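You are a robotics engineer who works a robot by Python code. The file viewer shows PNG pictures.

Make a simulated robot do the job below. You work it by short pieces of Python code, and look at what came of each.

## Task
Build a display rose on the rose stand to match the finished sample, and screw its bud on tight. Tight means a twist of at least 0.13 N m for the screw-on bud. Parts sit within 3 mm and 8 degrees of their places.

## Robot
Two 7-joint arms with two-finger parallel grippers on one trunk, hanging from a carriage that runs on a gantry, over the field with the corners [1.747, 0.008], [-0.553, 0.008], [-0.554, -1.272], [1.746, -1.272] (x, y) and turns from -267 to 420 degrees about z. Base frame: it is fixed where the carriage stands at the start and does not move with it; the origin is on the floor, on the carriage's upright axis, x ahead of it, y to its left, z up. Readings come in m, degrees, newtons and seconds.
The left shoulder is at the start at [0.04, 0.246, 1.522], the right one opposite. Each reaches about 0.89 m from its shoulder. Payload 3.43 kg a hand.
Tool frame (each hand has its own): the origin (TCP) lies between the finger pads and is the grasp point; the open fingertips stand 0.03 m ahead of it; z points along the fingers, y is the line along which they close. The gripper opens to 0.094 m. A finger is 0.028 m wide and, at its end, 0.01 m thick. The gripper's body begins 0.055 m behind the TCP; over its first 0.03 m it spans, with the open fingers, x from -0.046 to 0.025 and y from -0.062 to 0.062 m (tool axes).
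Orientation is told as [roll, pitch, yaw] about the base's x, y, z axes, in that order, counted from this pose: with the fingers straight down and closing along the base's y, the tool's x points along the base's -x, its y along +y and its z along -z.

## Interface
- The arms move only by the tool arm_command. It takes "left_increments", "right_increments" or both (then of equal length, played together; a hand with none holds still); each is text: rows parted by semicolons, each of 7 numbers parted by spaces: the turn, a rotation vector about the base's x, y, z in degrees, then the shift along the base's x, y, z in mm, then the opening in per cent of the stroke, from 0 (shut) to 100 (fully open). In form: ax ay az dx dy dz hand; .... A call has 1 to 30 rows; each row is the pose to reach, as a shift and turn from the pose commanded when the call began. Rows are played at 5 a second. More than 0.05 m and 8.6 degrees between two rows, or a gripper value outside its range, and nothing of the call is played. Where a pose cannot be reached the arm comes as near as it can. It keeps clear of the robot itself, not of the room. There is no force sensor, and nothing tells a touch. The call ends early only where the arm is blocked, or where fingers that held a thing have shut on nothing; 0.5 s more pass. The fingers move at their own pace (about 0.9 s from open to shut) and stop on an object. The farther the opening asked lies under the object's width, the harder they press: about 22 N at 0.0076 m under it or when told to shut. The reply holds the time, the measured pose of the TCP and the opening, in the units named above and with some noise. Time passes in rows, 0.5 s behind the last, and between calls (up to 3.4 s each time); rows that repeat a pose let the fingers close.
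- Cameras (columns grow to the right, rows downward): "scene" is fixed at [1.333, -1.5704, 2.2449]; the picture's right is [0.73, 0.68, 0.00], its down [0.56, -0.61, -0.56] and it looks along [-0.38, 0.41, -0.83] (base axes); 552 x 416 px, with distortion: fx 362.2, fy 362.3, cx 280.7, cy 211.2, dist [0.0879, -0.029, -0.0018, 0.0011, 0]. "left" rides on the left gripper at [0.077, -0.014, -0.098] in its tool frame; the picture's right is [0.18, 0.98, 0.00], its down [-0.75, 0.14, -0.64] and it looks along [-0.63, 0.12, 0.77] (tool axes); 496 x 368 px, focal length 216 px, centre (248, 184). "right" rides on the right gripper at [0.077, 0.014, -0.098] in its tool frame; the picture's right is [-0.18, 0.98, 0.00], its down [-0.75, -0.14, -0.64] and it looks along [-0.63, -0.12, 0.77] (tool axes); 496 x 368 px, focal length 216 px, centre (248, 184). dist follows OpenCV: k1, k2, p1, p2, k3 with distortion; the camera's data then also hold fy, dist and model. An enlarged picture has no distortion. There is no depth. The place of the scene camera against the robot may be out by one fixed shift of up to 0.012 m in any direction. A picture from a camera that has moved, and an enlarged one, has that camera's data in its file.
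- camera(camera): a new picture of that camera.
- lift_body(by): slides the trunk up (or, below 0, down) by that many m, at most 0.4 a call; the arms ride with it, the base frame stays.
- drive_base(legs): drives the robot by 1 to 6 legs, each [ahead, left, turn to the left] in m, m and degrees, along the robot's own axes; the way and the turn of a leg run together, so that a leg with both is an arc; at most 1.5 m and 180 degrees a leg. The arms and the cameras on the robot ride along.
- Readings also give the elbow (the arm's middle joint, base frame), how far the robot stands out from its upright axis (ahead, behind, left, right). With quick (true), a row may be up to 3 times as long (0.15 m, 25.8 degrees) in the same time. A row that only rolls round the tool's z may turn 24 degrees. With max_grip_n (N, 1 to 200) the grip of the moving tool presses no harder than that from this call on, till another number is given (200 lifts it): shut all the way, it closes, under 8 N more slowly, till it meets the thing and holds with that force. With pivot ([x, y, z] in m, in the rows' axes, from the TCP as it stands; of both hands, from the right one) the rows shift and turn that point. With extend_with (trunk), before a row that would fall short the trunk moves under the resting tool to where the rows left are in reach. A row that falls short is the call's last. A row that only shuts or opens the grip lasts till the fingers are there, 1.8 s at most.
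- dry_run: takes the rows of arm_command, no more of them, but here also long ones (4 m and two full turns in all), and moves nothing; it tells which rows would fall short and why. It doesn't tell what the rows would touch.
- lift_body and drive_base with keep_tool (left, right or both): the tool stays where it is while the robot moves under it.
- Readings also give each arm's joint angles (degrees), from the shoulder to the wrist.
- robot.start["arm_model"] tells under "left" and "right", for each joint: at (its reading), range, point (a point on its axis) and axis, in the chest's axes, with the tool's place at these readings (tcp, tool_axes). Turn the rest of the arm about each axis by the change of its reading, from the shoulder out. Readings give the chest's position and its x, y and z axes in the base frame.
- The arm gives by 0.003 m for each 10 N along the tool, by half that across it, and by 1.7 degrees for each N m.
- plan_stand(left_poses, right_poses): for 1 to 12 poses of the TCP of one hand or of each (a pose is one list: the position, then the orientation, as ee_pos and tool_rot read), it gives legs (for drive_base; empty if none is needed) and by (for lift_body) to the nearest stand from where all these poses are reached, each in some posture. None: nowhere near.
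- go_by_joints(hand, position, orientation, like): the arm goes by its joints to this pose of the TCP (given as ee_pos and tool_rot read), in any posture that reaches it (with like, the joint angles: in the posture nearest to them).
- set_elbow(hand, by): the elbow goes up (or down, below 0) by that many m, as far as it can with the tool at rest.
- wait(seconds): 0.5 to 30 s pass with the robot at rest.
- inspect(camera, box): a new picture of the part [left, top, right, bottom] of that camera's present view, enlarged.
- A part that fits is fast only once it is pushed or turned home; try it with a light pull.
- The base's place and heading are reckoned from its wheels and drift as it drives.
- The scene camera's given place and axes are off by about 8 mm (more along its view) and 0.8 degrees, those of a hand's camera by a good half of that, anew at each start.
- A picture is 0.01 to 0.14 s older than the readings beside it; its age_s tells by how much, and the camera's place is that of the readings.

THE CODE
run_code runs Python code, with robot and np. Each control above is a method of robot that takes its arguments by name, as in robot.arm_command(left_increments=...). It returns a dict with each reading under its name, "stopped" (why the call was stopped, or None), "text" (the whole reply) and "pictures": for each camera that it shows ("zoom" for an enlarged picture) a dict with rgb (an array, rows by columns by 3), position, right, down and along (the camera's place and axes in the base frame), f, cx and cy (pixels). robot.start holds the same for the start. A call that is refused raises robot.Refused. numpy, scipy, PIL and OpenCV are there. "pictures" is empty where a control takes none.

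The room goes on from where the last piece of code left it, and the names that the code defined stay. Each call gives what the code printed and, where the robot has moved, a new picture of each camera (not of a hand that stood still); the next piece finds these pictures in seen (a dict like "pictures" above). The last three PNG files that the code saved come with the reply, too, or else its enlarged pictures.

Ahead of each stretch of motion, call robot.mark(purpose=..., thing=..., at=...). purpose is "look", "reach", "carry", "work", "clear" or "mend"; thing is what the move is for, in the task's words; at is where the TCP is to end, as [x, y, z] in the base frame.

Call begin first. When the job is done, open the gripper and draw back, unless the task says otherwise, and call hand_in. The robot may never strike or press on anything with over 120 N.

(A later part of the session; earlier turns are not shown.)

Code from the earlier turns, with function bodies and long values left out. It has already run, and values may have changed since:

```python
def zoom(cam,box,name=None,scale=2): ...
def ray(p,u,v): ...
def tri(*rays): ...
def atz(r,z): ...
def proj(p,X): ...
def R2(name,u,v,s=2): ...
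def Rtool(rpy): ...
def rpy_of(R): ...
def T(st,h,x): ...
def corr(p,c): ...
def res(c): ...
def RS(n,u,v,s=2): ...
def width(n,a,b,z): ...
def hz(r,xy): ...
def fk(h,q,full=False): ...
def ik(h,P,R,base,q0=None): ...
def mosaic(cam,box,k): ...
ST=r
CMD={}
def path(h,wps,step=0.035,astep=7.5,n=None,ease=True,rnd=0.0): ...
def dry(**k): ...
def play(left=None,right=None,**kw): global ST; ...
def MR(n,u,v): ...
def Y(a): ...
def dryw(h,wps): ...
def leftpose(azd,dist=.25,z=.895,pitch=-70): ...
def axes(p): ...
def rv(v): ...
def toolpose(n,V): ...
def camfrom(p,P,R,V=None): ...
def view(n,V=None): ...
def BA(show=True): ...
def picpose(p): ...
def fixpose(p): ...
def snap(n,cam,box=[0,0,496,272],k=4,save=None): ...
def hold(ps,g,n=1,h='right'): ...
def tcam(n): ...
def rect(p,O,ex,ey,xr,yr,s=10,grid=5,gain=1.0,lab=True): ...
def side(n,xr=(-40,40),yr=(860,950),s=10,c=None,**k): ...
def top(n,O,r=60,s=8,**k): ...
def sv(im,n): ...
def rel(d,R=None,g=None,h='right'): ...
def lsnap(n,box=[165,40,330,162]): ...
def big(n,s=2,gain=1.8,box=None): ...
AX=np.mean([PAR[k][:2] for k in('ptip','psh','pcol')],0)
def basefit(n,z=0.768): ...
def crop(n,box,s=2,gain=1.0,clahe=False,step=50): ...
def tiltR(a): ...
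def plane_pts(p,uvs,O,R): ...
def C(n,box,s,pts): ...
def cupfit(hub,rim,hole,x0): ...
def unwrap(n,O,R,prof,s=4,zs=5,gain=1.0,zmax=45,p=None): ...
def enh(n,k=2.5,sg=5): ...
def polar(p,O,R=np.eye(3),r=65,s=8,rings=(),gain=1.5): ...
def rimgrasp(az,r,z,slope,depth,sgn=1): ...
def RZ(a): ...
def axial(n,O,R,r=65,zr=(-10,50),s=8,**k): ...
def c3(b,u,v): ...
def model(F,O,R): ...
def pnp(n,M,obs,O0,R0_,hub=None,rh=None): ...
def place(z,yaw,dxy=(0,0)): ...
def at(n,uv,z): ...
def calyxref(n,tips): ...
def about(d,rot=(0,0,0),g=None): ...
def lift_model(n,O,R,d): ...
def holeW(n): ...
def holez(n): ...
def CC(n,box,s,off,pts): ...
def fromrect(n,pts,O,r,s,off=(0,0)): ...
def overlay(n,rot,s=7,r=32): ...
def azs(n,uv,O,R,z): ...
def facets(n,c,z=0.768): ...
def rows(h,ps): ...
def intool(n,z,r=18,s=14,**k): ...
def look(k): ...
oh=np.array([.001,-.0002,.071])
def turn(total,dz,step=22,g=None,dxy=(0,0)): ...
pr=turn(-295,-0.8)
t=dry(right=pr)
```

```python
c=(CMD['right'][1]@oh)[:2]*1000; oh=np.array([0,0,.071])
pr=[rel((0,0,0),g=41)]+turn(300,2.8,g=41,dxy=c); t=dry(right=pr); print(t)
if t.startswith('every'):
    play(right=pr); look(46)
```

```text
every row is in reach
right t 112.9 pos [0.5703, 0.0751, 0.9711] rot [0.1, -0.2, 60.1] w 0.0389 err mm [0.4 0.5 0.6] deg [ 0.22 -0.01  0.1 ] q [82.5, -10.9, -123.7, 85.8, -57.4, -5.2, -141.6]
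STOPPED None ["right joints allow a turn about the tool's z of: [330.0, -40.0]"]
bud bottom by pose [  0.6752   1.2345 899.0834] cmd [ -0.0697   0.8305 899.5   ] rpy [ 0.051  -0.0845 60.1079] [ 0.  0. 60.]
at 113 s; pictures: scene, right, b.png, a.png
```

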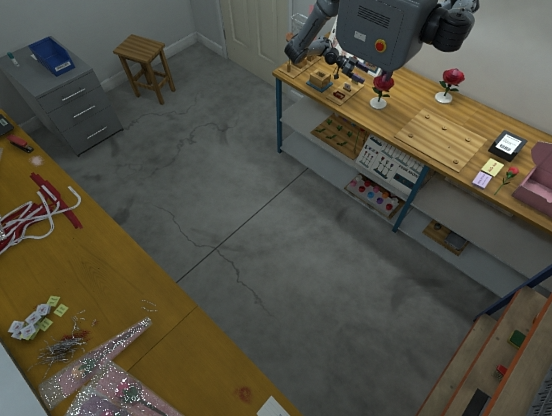

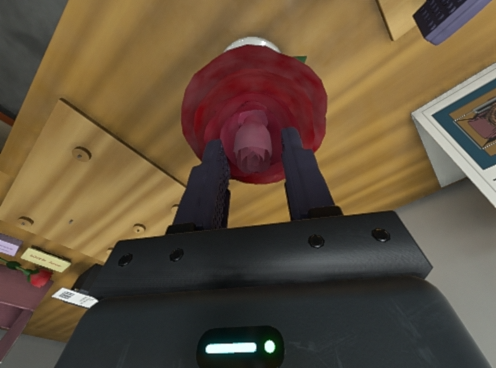

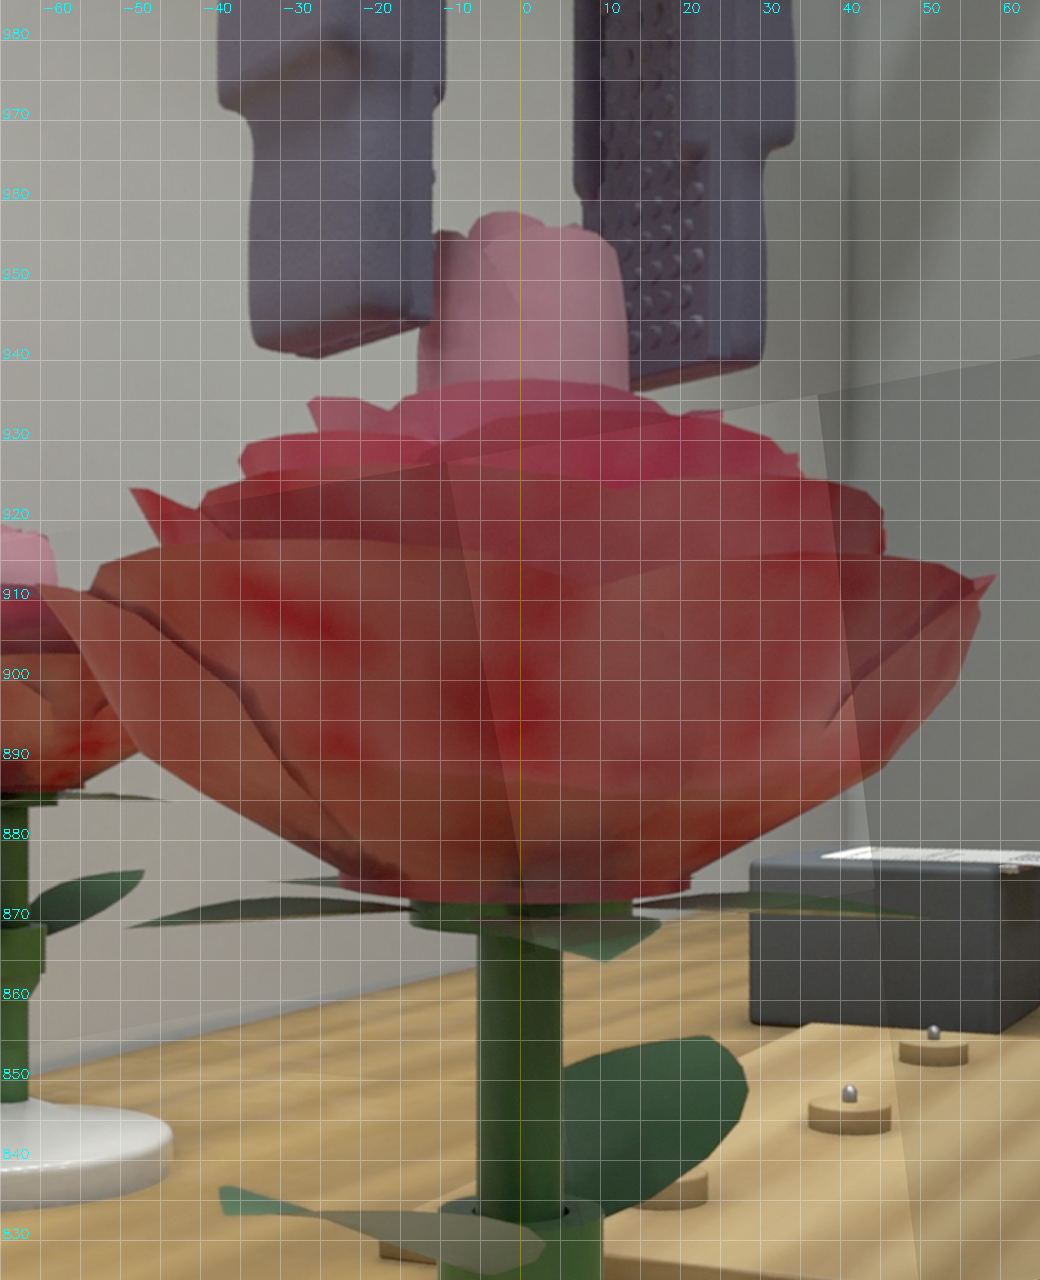

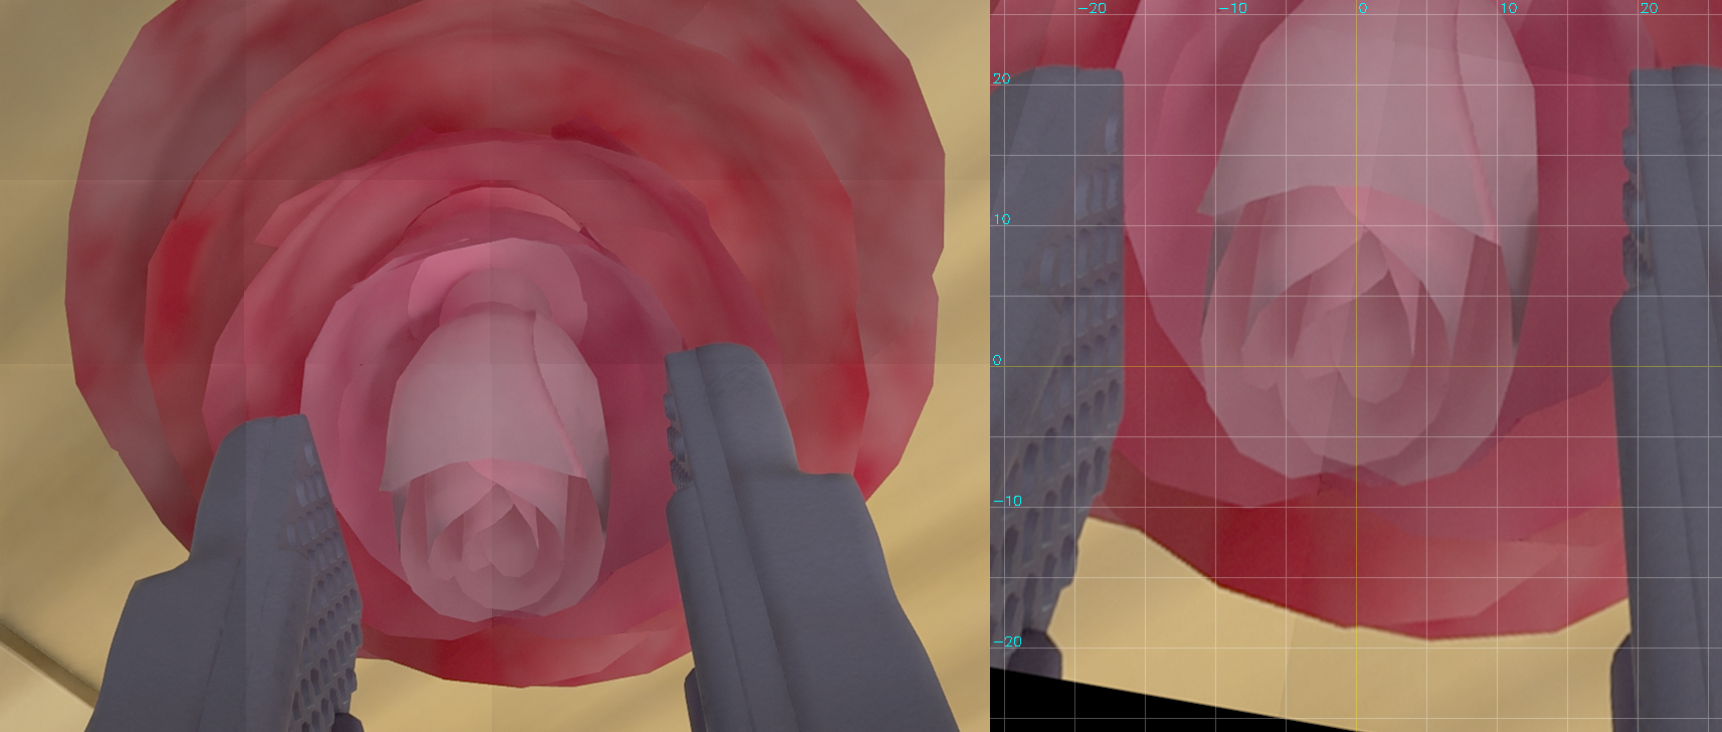

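```python
im0=intool('r46',.0725,gain=2)
play(right=[rel(CMD['right'][1]@[1.0,-.3,0],g=0)],max_grip_n=10)
snap('r47','right',[190,95,315,187],6)
sv(np.hstack([im0,intool('r47',.0725,gain=2),intool('r44',.071,gain=2)]),'c')
```

```text
right t 113.9 pos [0.5701, 0.0739, 0.9709] rot [0.1, -0.1, 59.9] w 0.027 err mm [0.4 0.4 0.4] deg [ 0.14  0.04 -0.1 ] q [82.5, -10.9, -123.6, 86.0, -57.5, -5.4, -141.2]
STOPPED None ["right joints allow a turn about the tool's z of: [330.0, -40.0]"]
at 114 s; pictures: scene, right, c.png
```

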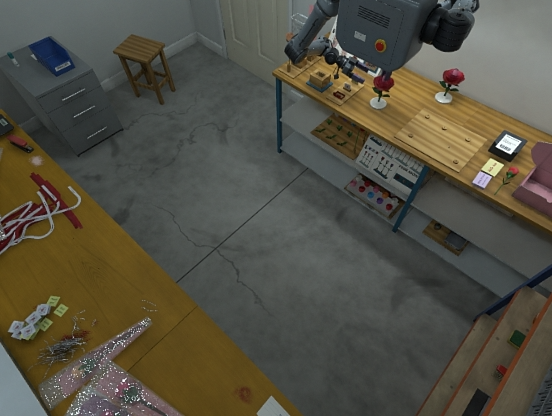

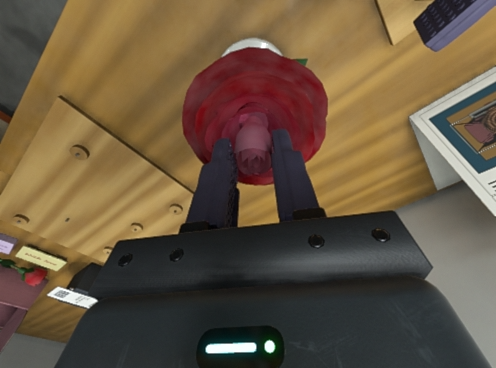

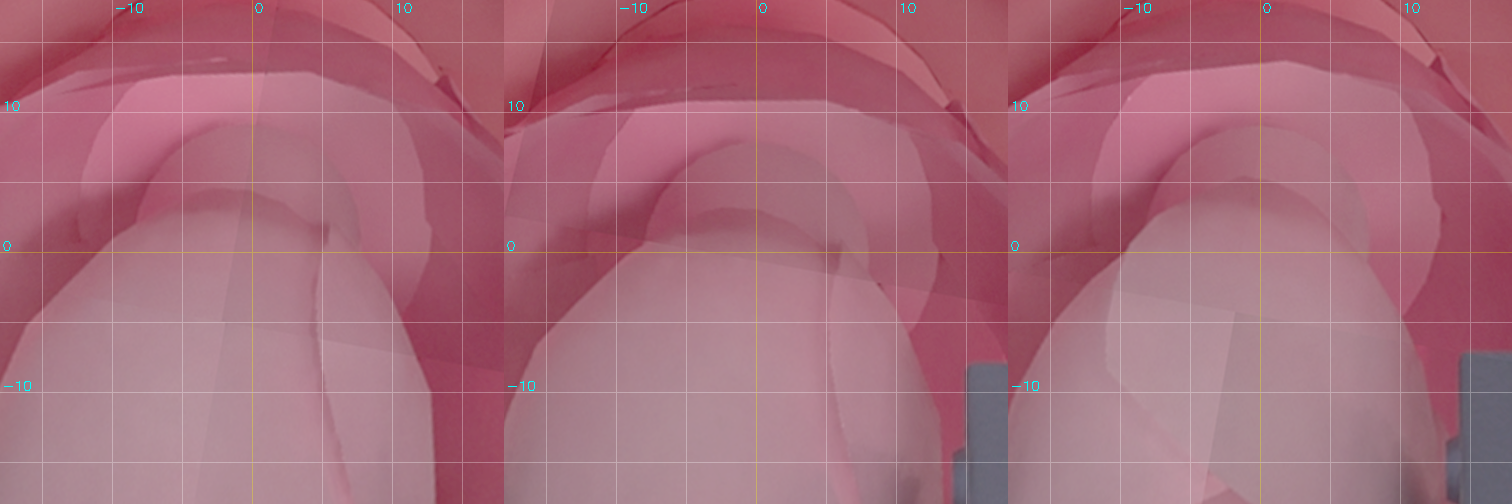

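```python
oh=np.array([0,0,.0725])
pr=turn(-300,-1.7,dxy=(.2,.3)); t=dry(right=pr); print(t)
if t.startswith('every'):
    robot.mark(purpose='work',thing='screw-on bud',at=list(pr[-1][0]))
    play(right=pr); look(48)
```

```text
every row is in reach
right t 117.4 pos [0.5694, 0.0738, 0.9679] rot [-0.1, -0.1, 119.7] w 0.0259 err mm [-0.5 -0.  -0.9] deg [ 0.14 -0.04 -0.3 ] q [67.4, -4.3, -104.7, 81.6, -73.9, -20.5, 147.2]
STOPPED None ["right joints allow a turn about the tool's z of: [30.0, -340.0]"]
bud bottom by pose [ -1.8508   0.5044 895.5964] cmd [ -0.1099   0.1145 896.3   ] rpy [ -0.0522  -0.102  119.6492] [  0.   0. 120.]
at 117 s; pictures: scene, right, b.png, a.png
```

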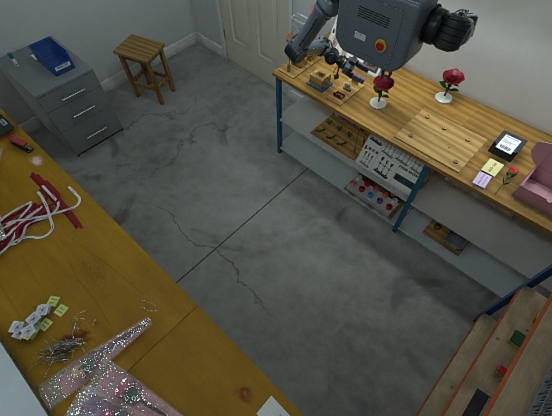

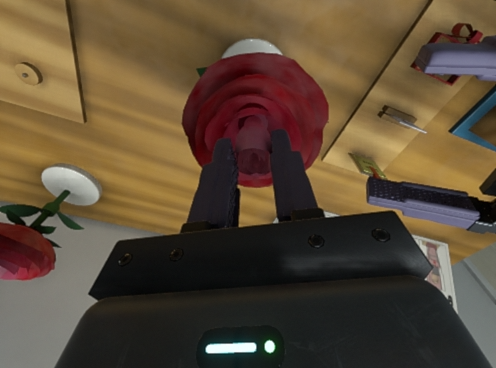

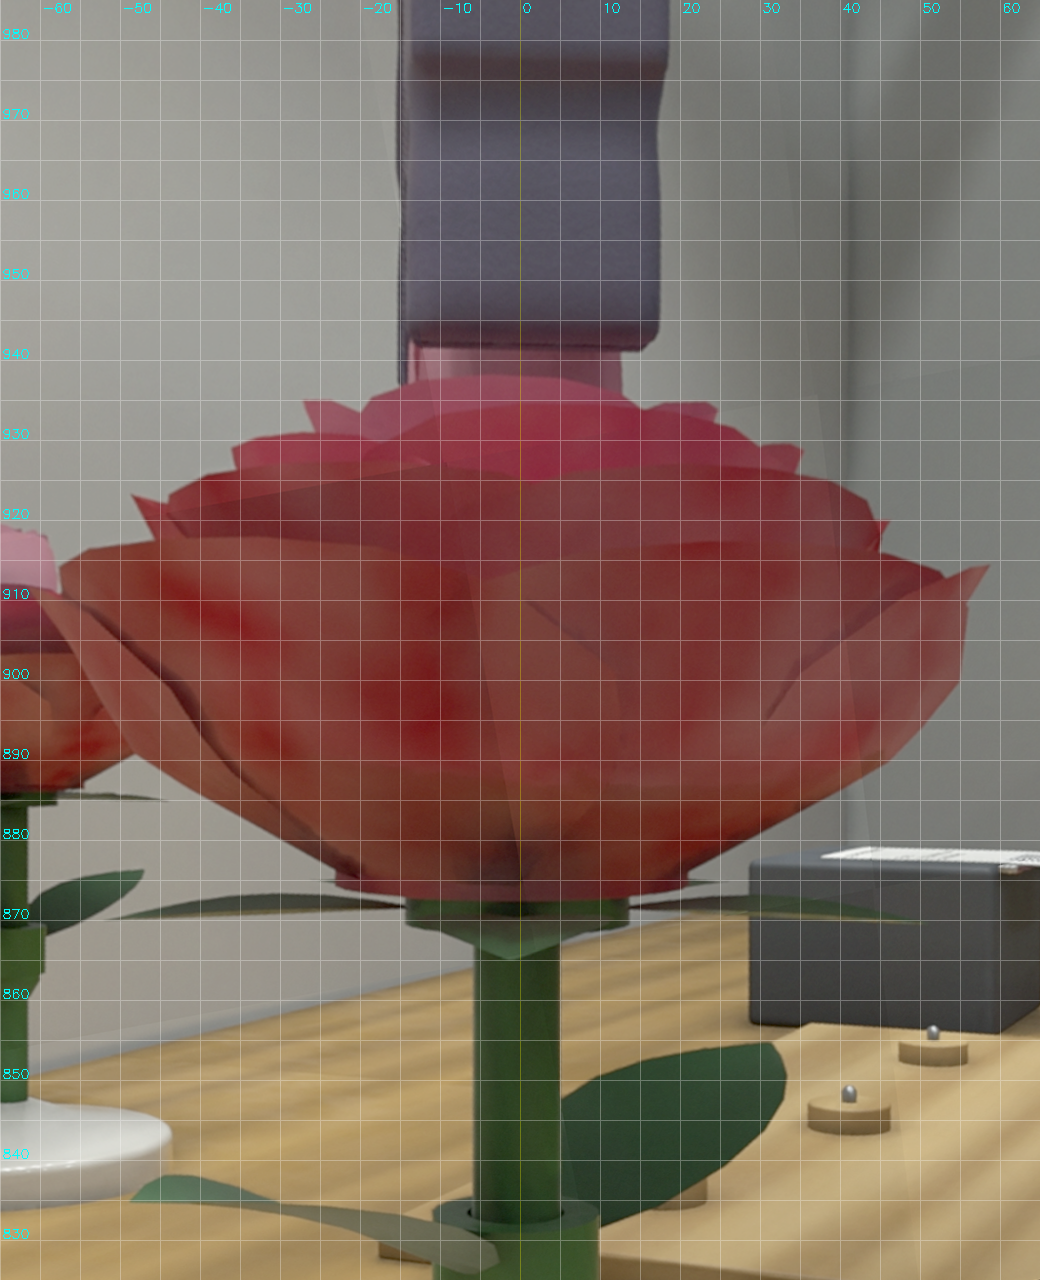

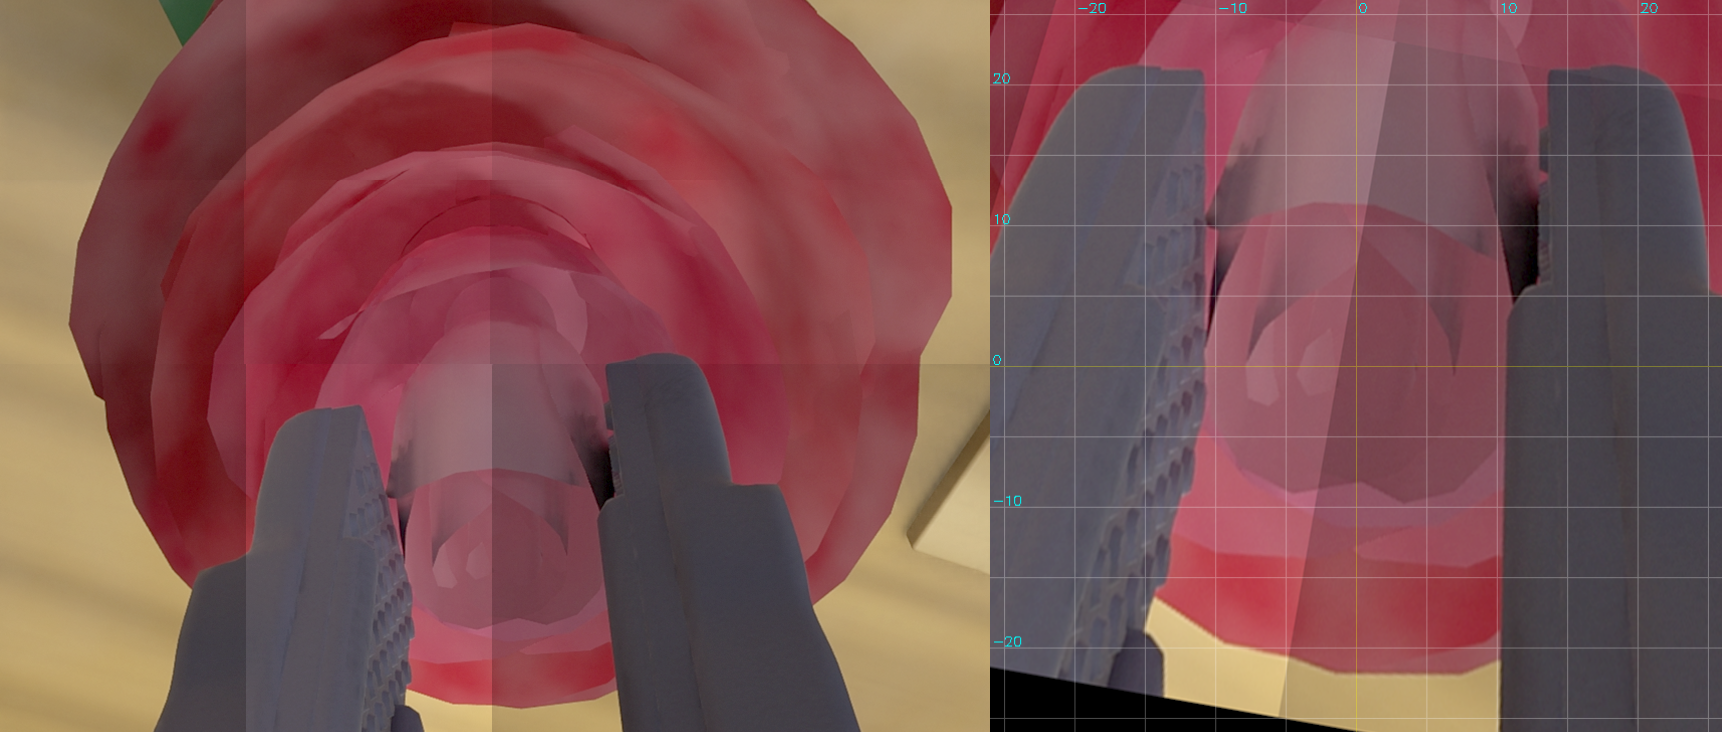

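```python
pr=[rel((0,0,0),g=41)]+turn(300,1.5,g=41,dxy=(-.2,-.1)); t=dry(right=pr); print(t)
if t.startswith('every'):
    play(right=pr); look(49)
```

```text
every row is in reach
right t 121.5 pos [0.5688, 0.0732, 0.9704] rot [-0.1, 0.1, 59.6] w 0.0387 err mm [-0.9 -0.5  0.1] deg [-0.14 -0.04 -0.4 ] q [81.9, -10.5, -122.6, 85.7, -58.5, -5.7, -142.0]
STOPPED None ["right joints allow a turn about the tool's z of: [330.0, -40.0]"]
bud bottom by pose [ -0.8795   0.5658 897.4717] cmd [ -0.3099   0.0145 897.8   ] rpy [ 0.0181  0.0414 59.752 ] [ 0.  0. 60.]
at 122 s; pictures: scene, right, b.png, a.png
```

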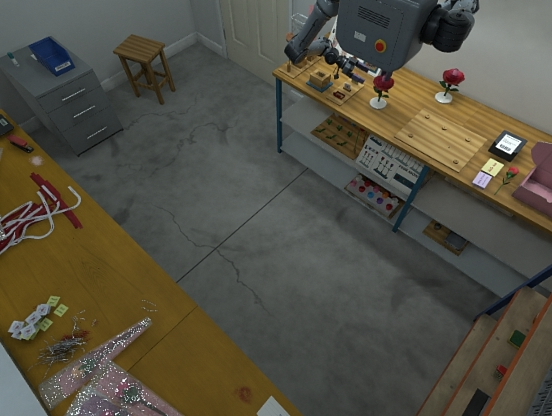

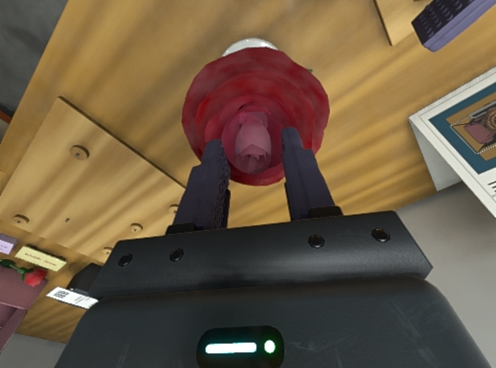

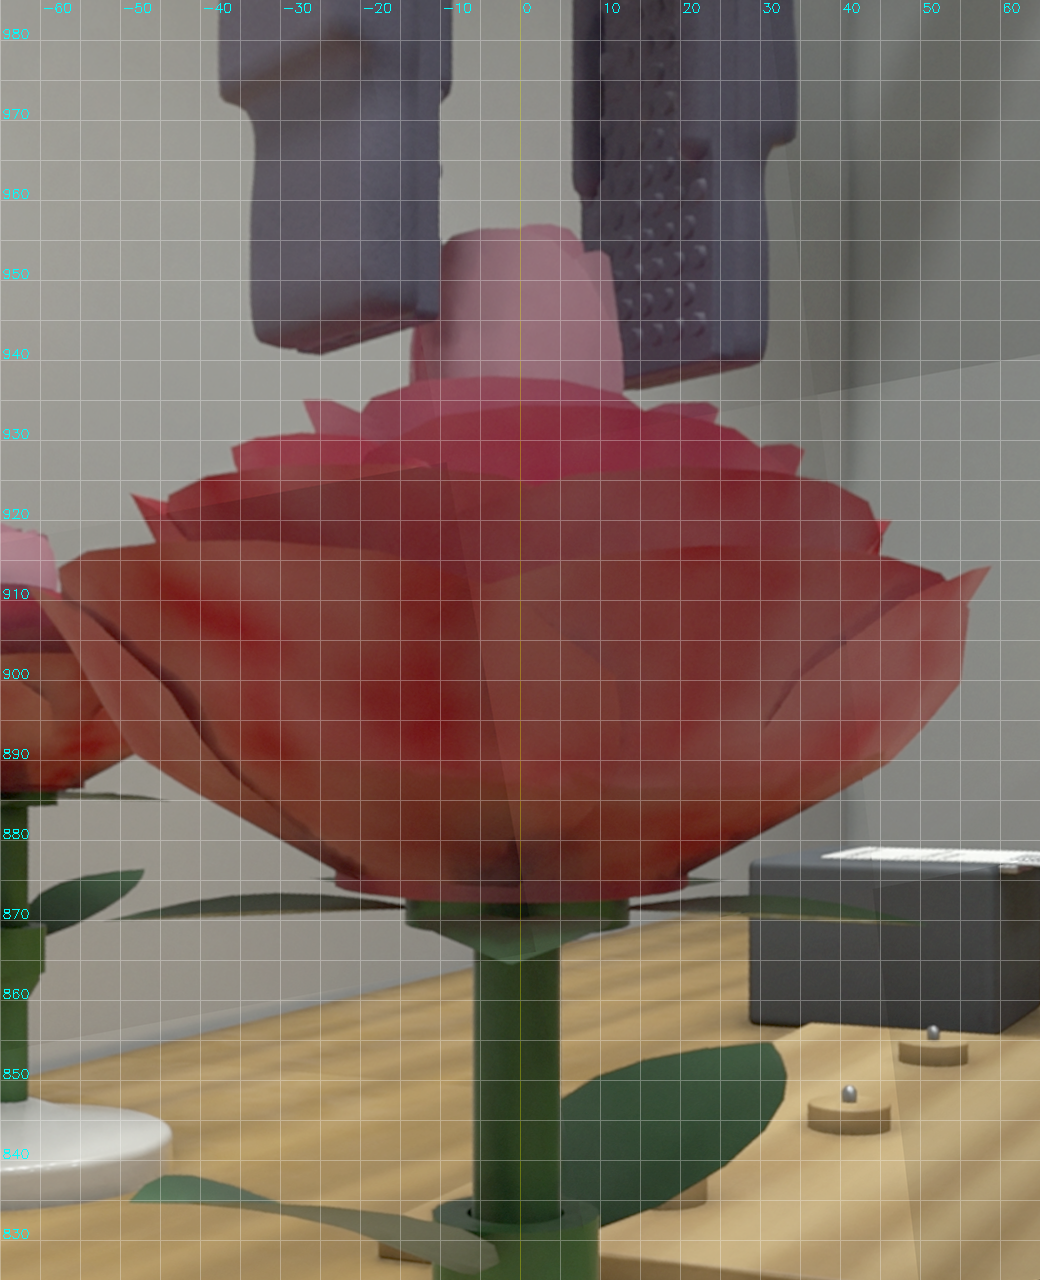

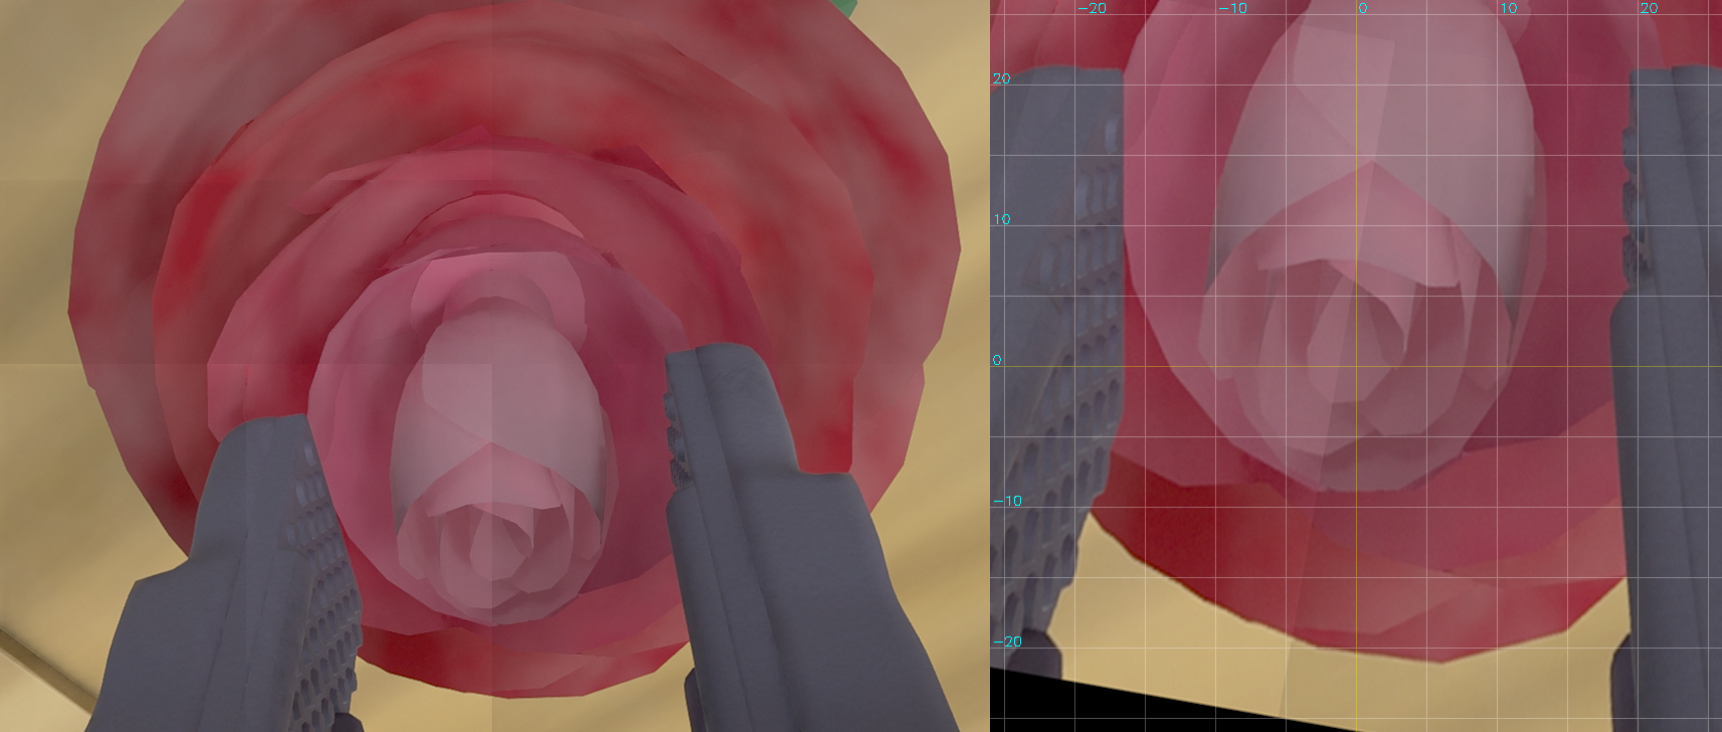

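```python
import inspect as _i
print(CMD['right'][0], rpy_of(CMD['right'][1]), CMD['right'][2])
print(ST['text'] if isinstance(ST,dict) and 'text' in ST else ST)
look(50)
```

```text
[0.5697 0.0737 0.9703] [ 0.  0. 60.] 41
time: 121.5
left_ee_pos: [0.4488, 0.0254, 0.9334]
left_tool_rot: [-0.4, -70.0, 22.4]
left_width: 0.0942
left_joint angles: [-21.9, 25.4, 5.9, 90.4, -69.2, 11.6, -8.9]
left_elbow: [0.2608, -0.3178, 1.1583]
right_ee_pos: [0.5688, 0.0732, 0.9704]
right_tool_rot: [-0.1, 0.1, 59.6]
right_width: 0.0387
right_joint angles: [81.9, -10.5, -122.6, 85.7, -58.5, -5.7, -142.0]
right_elbow: [0.8095, 0.1007, 1.3871]
right joints allow a turn about the tool's z of: [330.0, -40.0]
trunk travel left (down, up): [-0.605, 0.176]
robot x, y, heading: [0.6612, -0.2656, 91.1]
stands out: [0.424, 0.111, 0.497, 0.313]
chest position: [0.6582, -0.2662, 1.4505]
chest axes: [[-0.017, 0.9999, 0.0], [-0.9999, -0.017, 0.0], [0.0, 0.0, 1.0]]
bud bottom by pose [ -0.8795   0.5658 897.4717] cmd [ -0.3099   0.0145 897.8   ] rpy [ 0.0181  0.0414 59.752 ] [ 0.  0. 60.]
at 122 s; pictures: b.png, a.png
```

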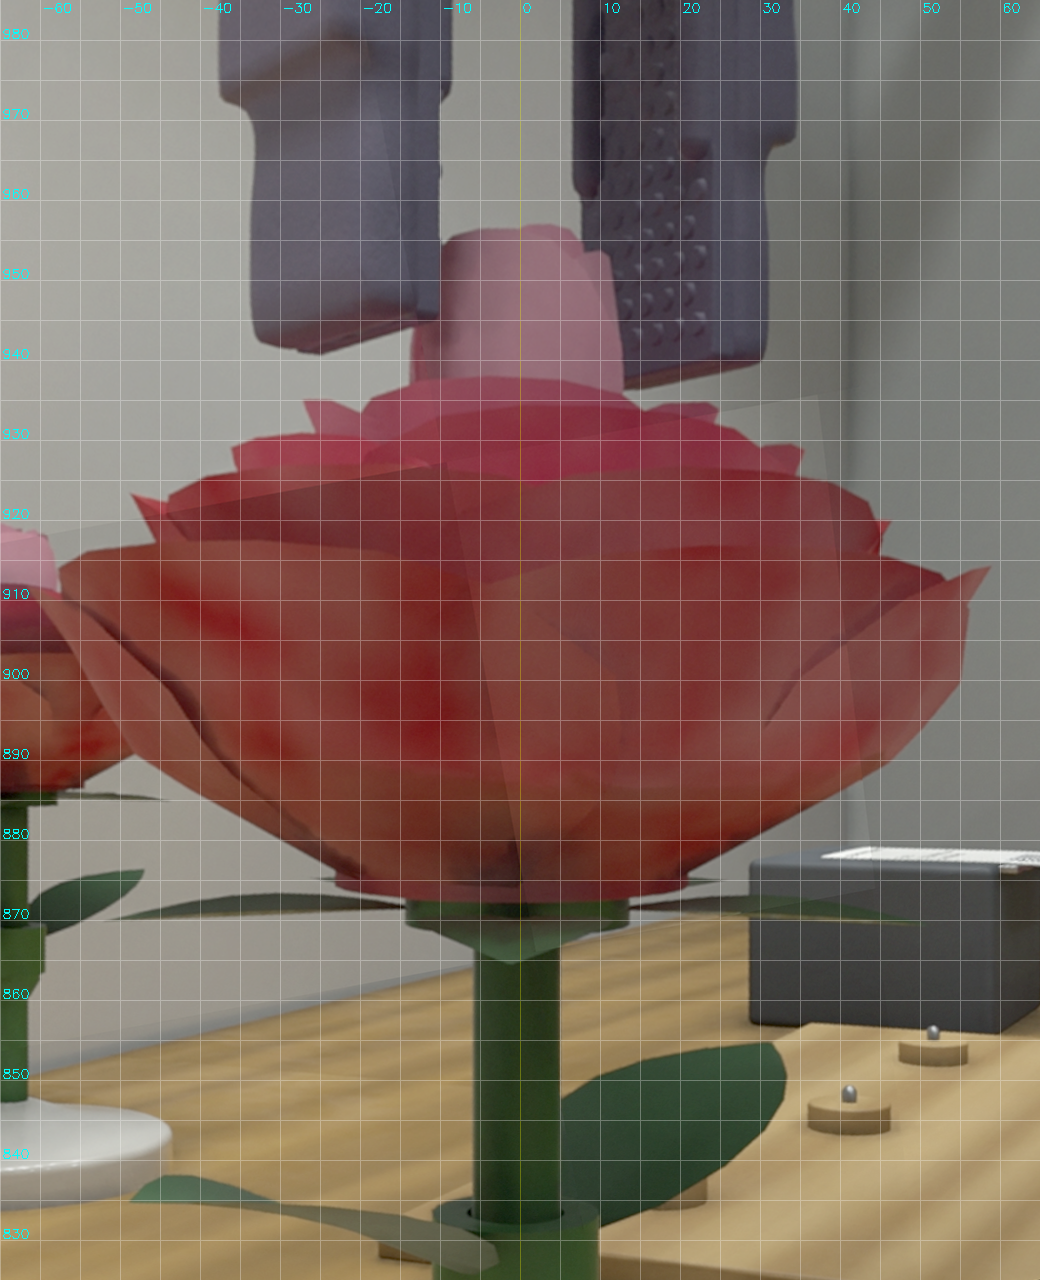

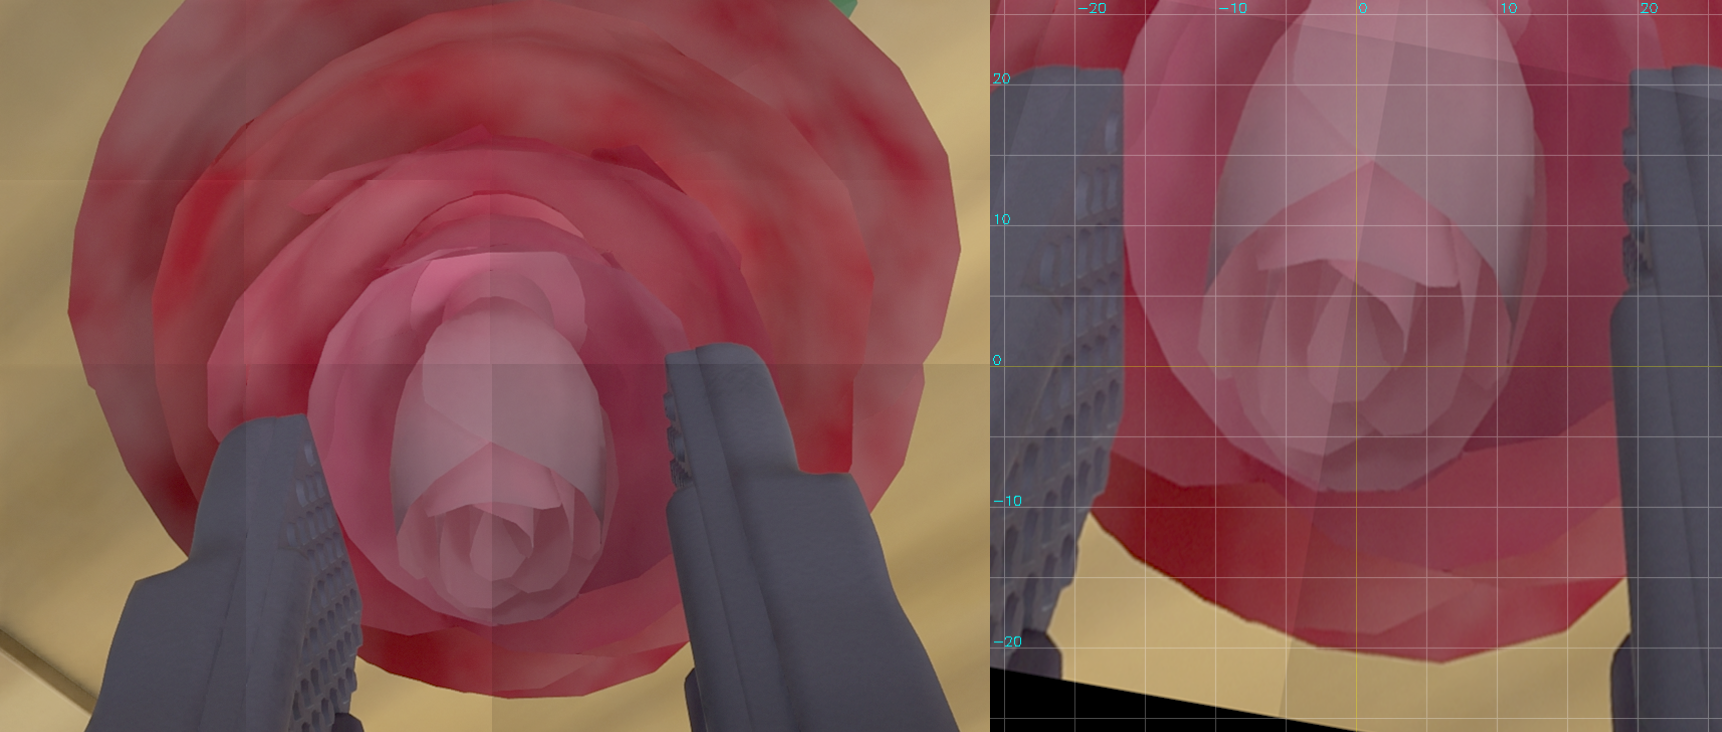

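```python
robot.mark(purpose='work',thing='screw-on bud',at=[float(AX[0]),float(AX[1]),0.968])
d=CMD['right'][1]@np.array([.5,-.1,0]); print(d)
save=list(CMD['right'])
p0=rel(d,g=0); p1=rel(d+[0,0,-2.0],g=0)
CMD['right']=list(p1); ps=turn(-220,-1.25); CMD['right']=save
r=play(right=[rel((0,0,0),g=0),p1]+ps,max_grip_n=14)
look(51)
```

```text
[-0.1634 -0.483   0.    ]
right t 125.4 pos [0.5675, 0.0729, 0.9683] rot [0.2, 0.0, -160.2] w 0.0258 err mm [-2.  -0.4  1.3] deg [-0.19 -0.07 -0.2 ] q [69.3, -5.0, -106.8, 82.0, -72.6, -18.3, 68.5]
STOPPED None ["right joints allow a turn about the tool's z of: [110.0, -260.0]"]
bud bottom by pose [ -0.9664   0.2897 896.2895] cmd [ -0.4733  -0.4685 894.55  ] rpy [   0.0775    0.1418 -160.1512] [   0.    0. -160.]
at 125 s; pictures: scene, right, b.png, a.png
```

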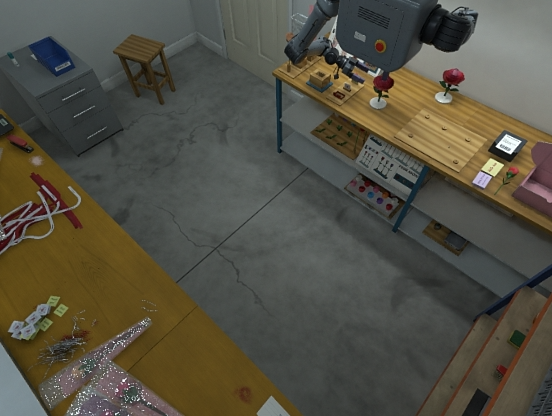

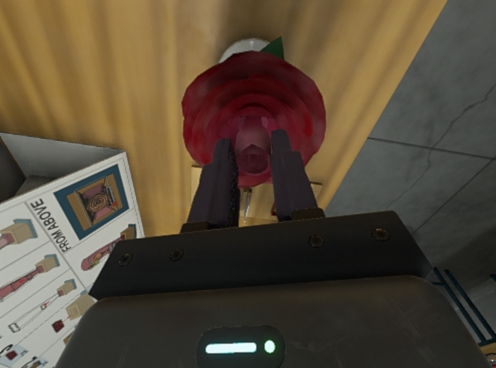

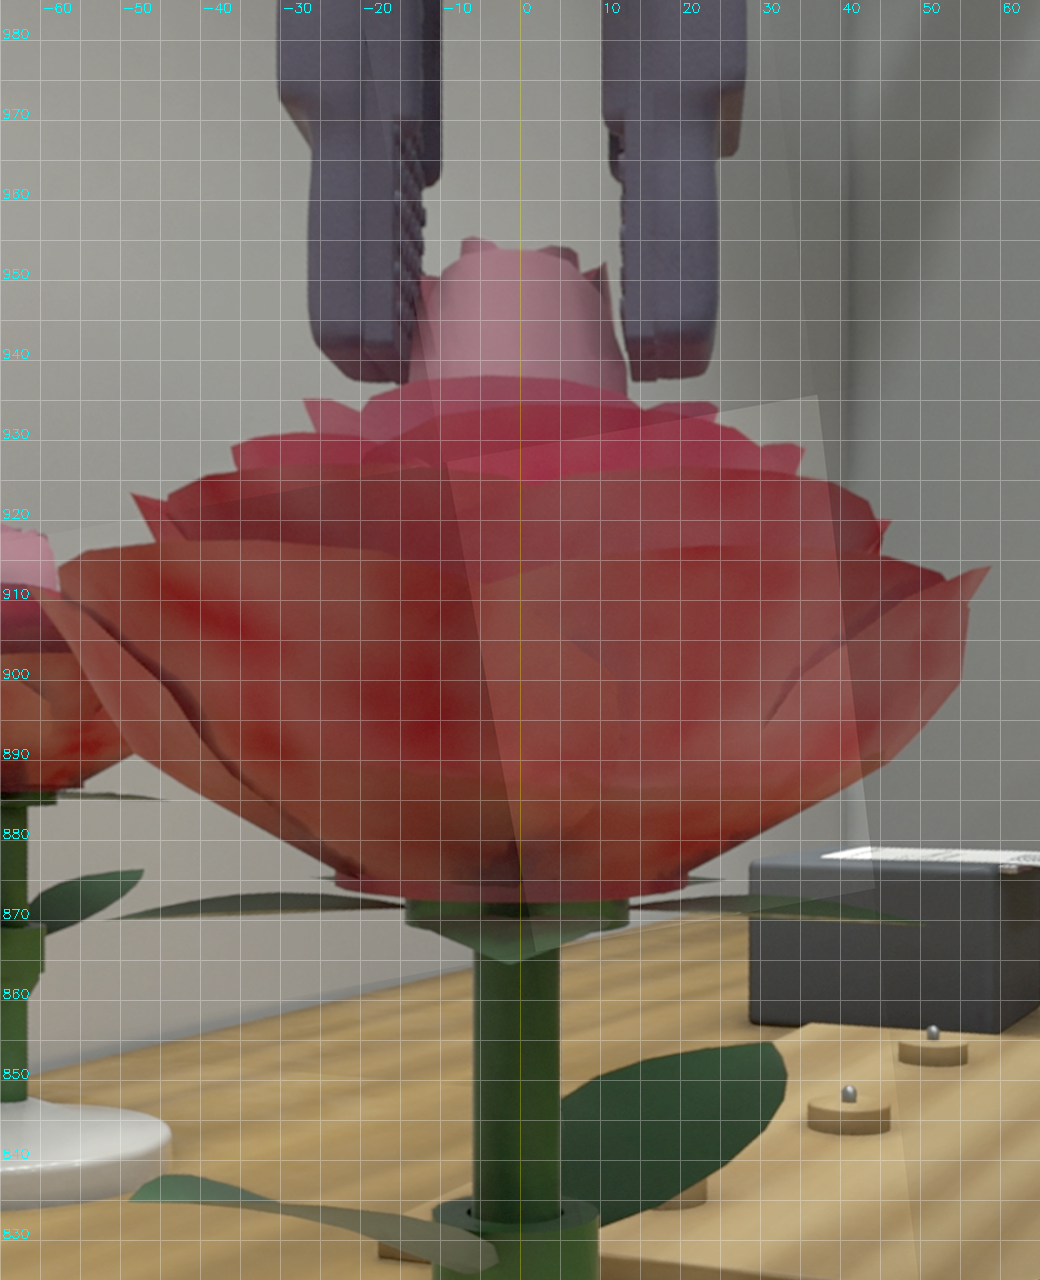

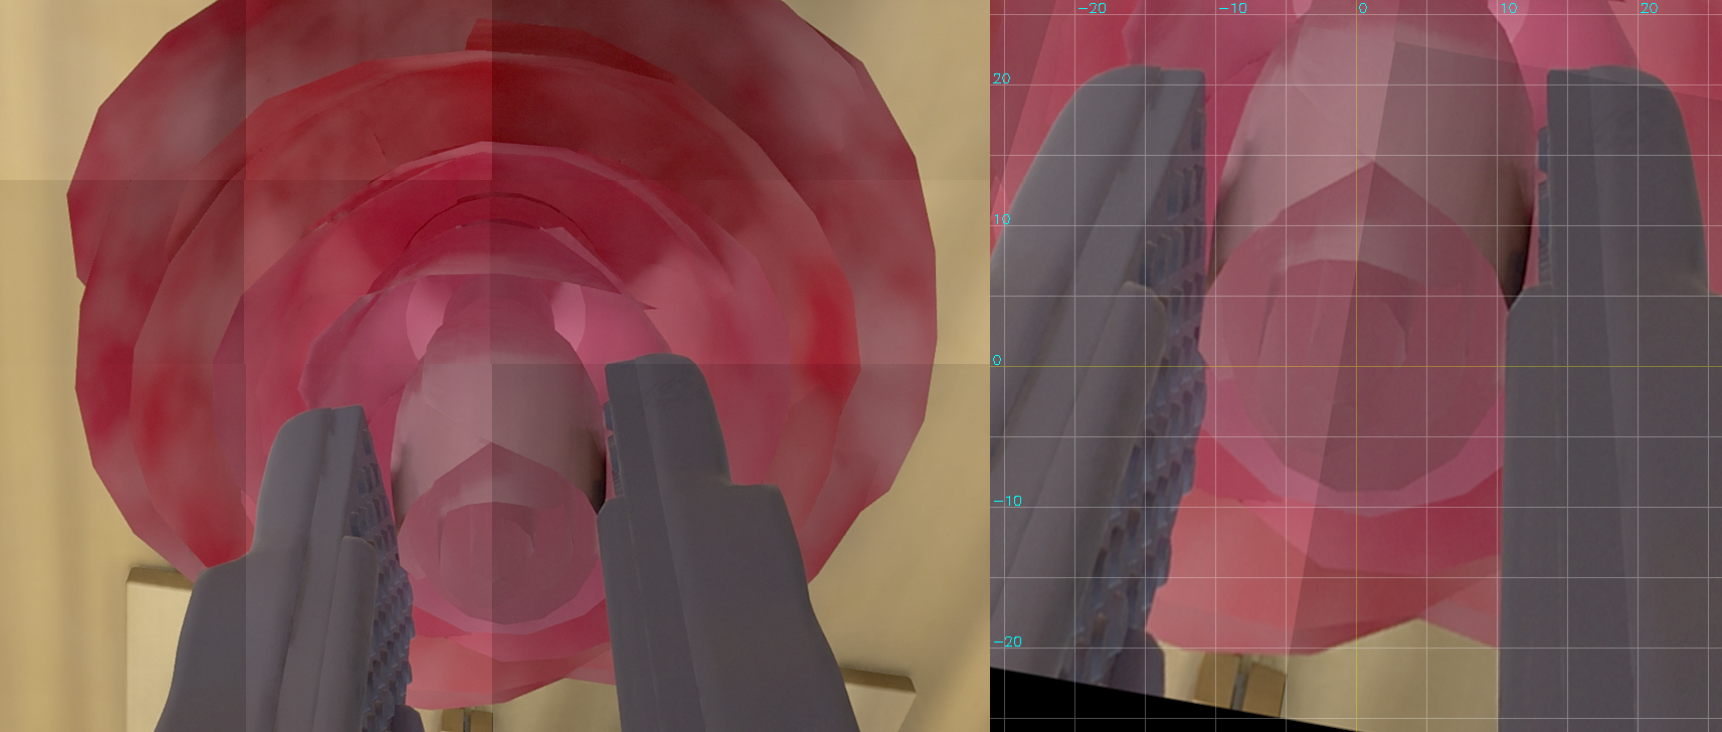

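```python
r=play(right=turn(-55,-0.3))
look(52)
```

```text
right t 126.6 pos [0.5677, 0.0731, 0.968] rot [0.1, 0.0, 145.0] w 0.0258 err mm [-1.8 -0.2  1.2] deg [-0.08  0.06  0.  ] q [69.6, -5.0, -107.4, 82.2, -71.8, -18.0, 123.3]
STOPPED None ["right joints allow a turn about the tool's z of: [50.0, -320.0]"]
bud bottom by pose [ -0.6347   0.0839 896.1821] cmd [ -0.4733  -0.4685 894.25  ] rpy [  0.0802  -0.0348 145.0281] [  0.   0. 145.]
at 127 s; pictures: scene, right, b.png, a.png
```

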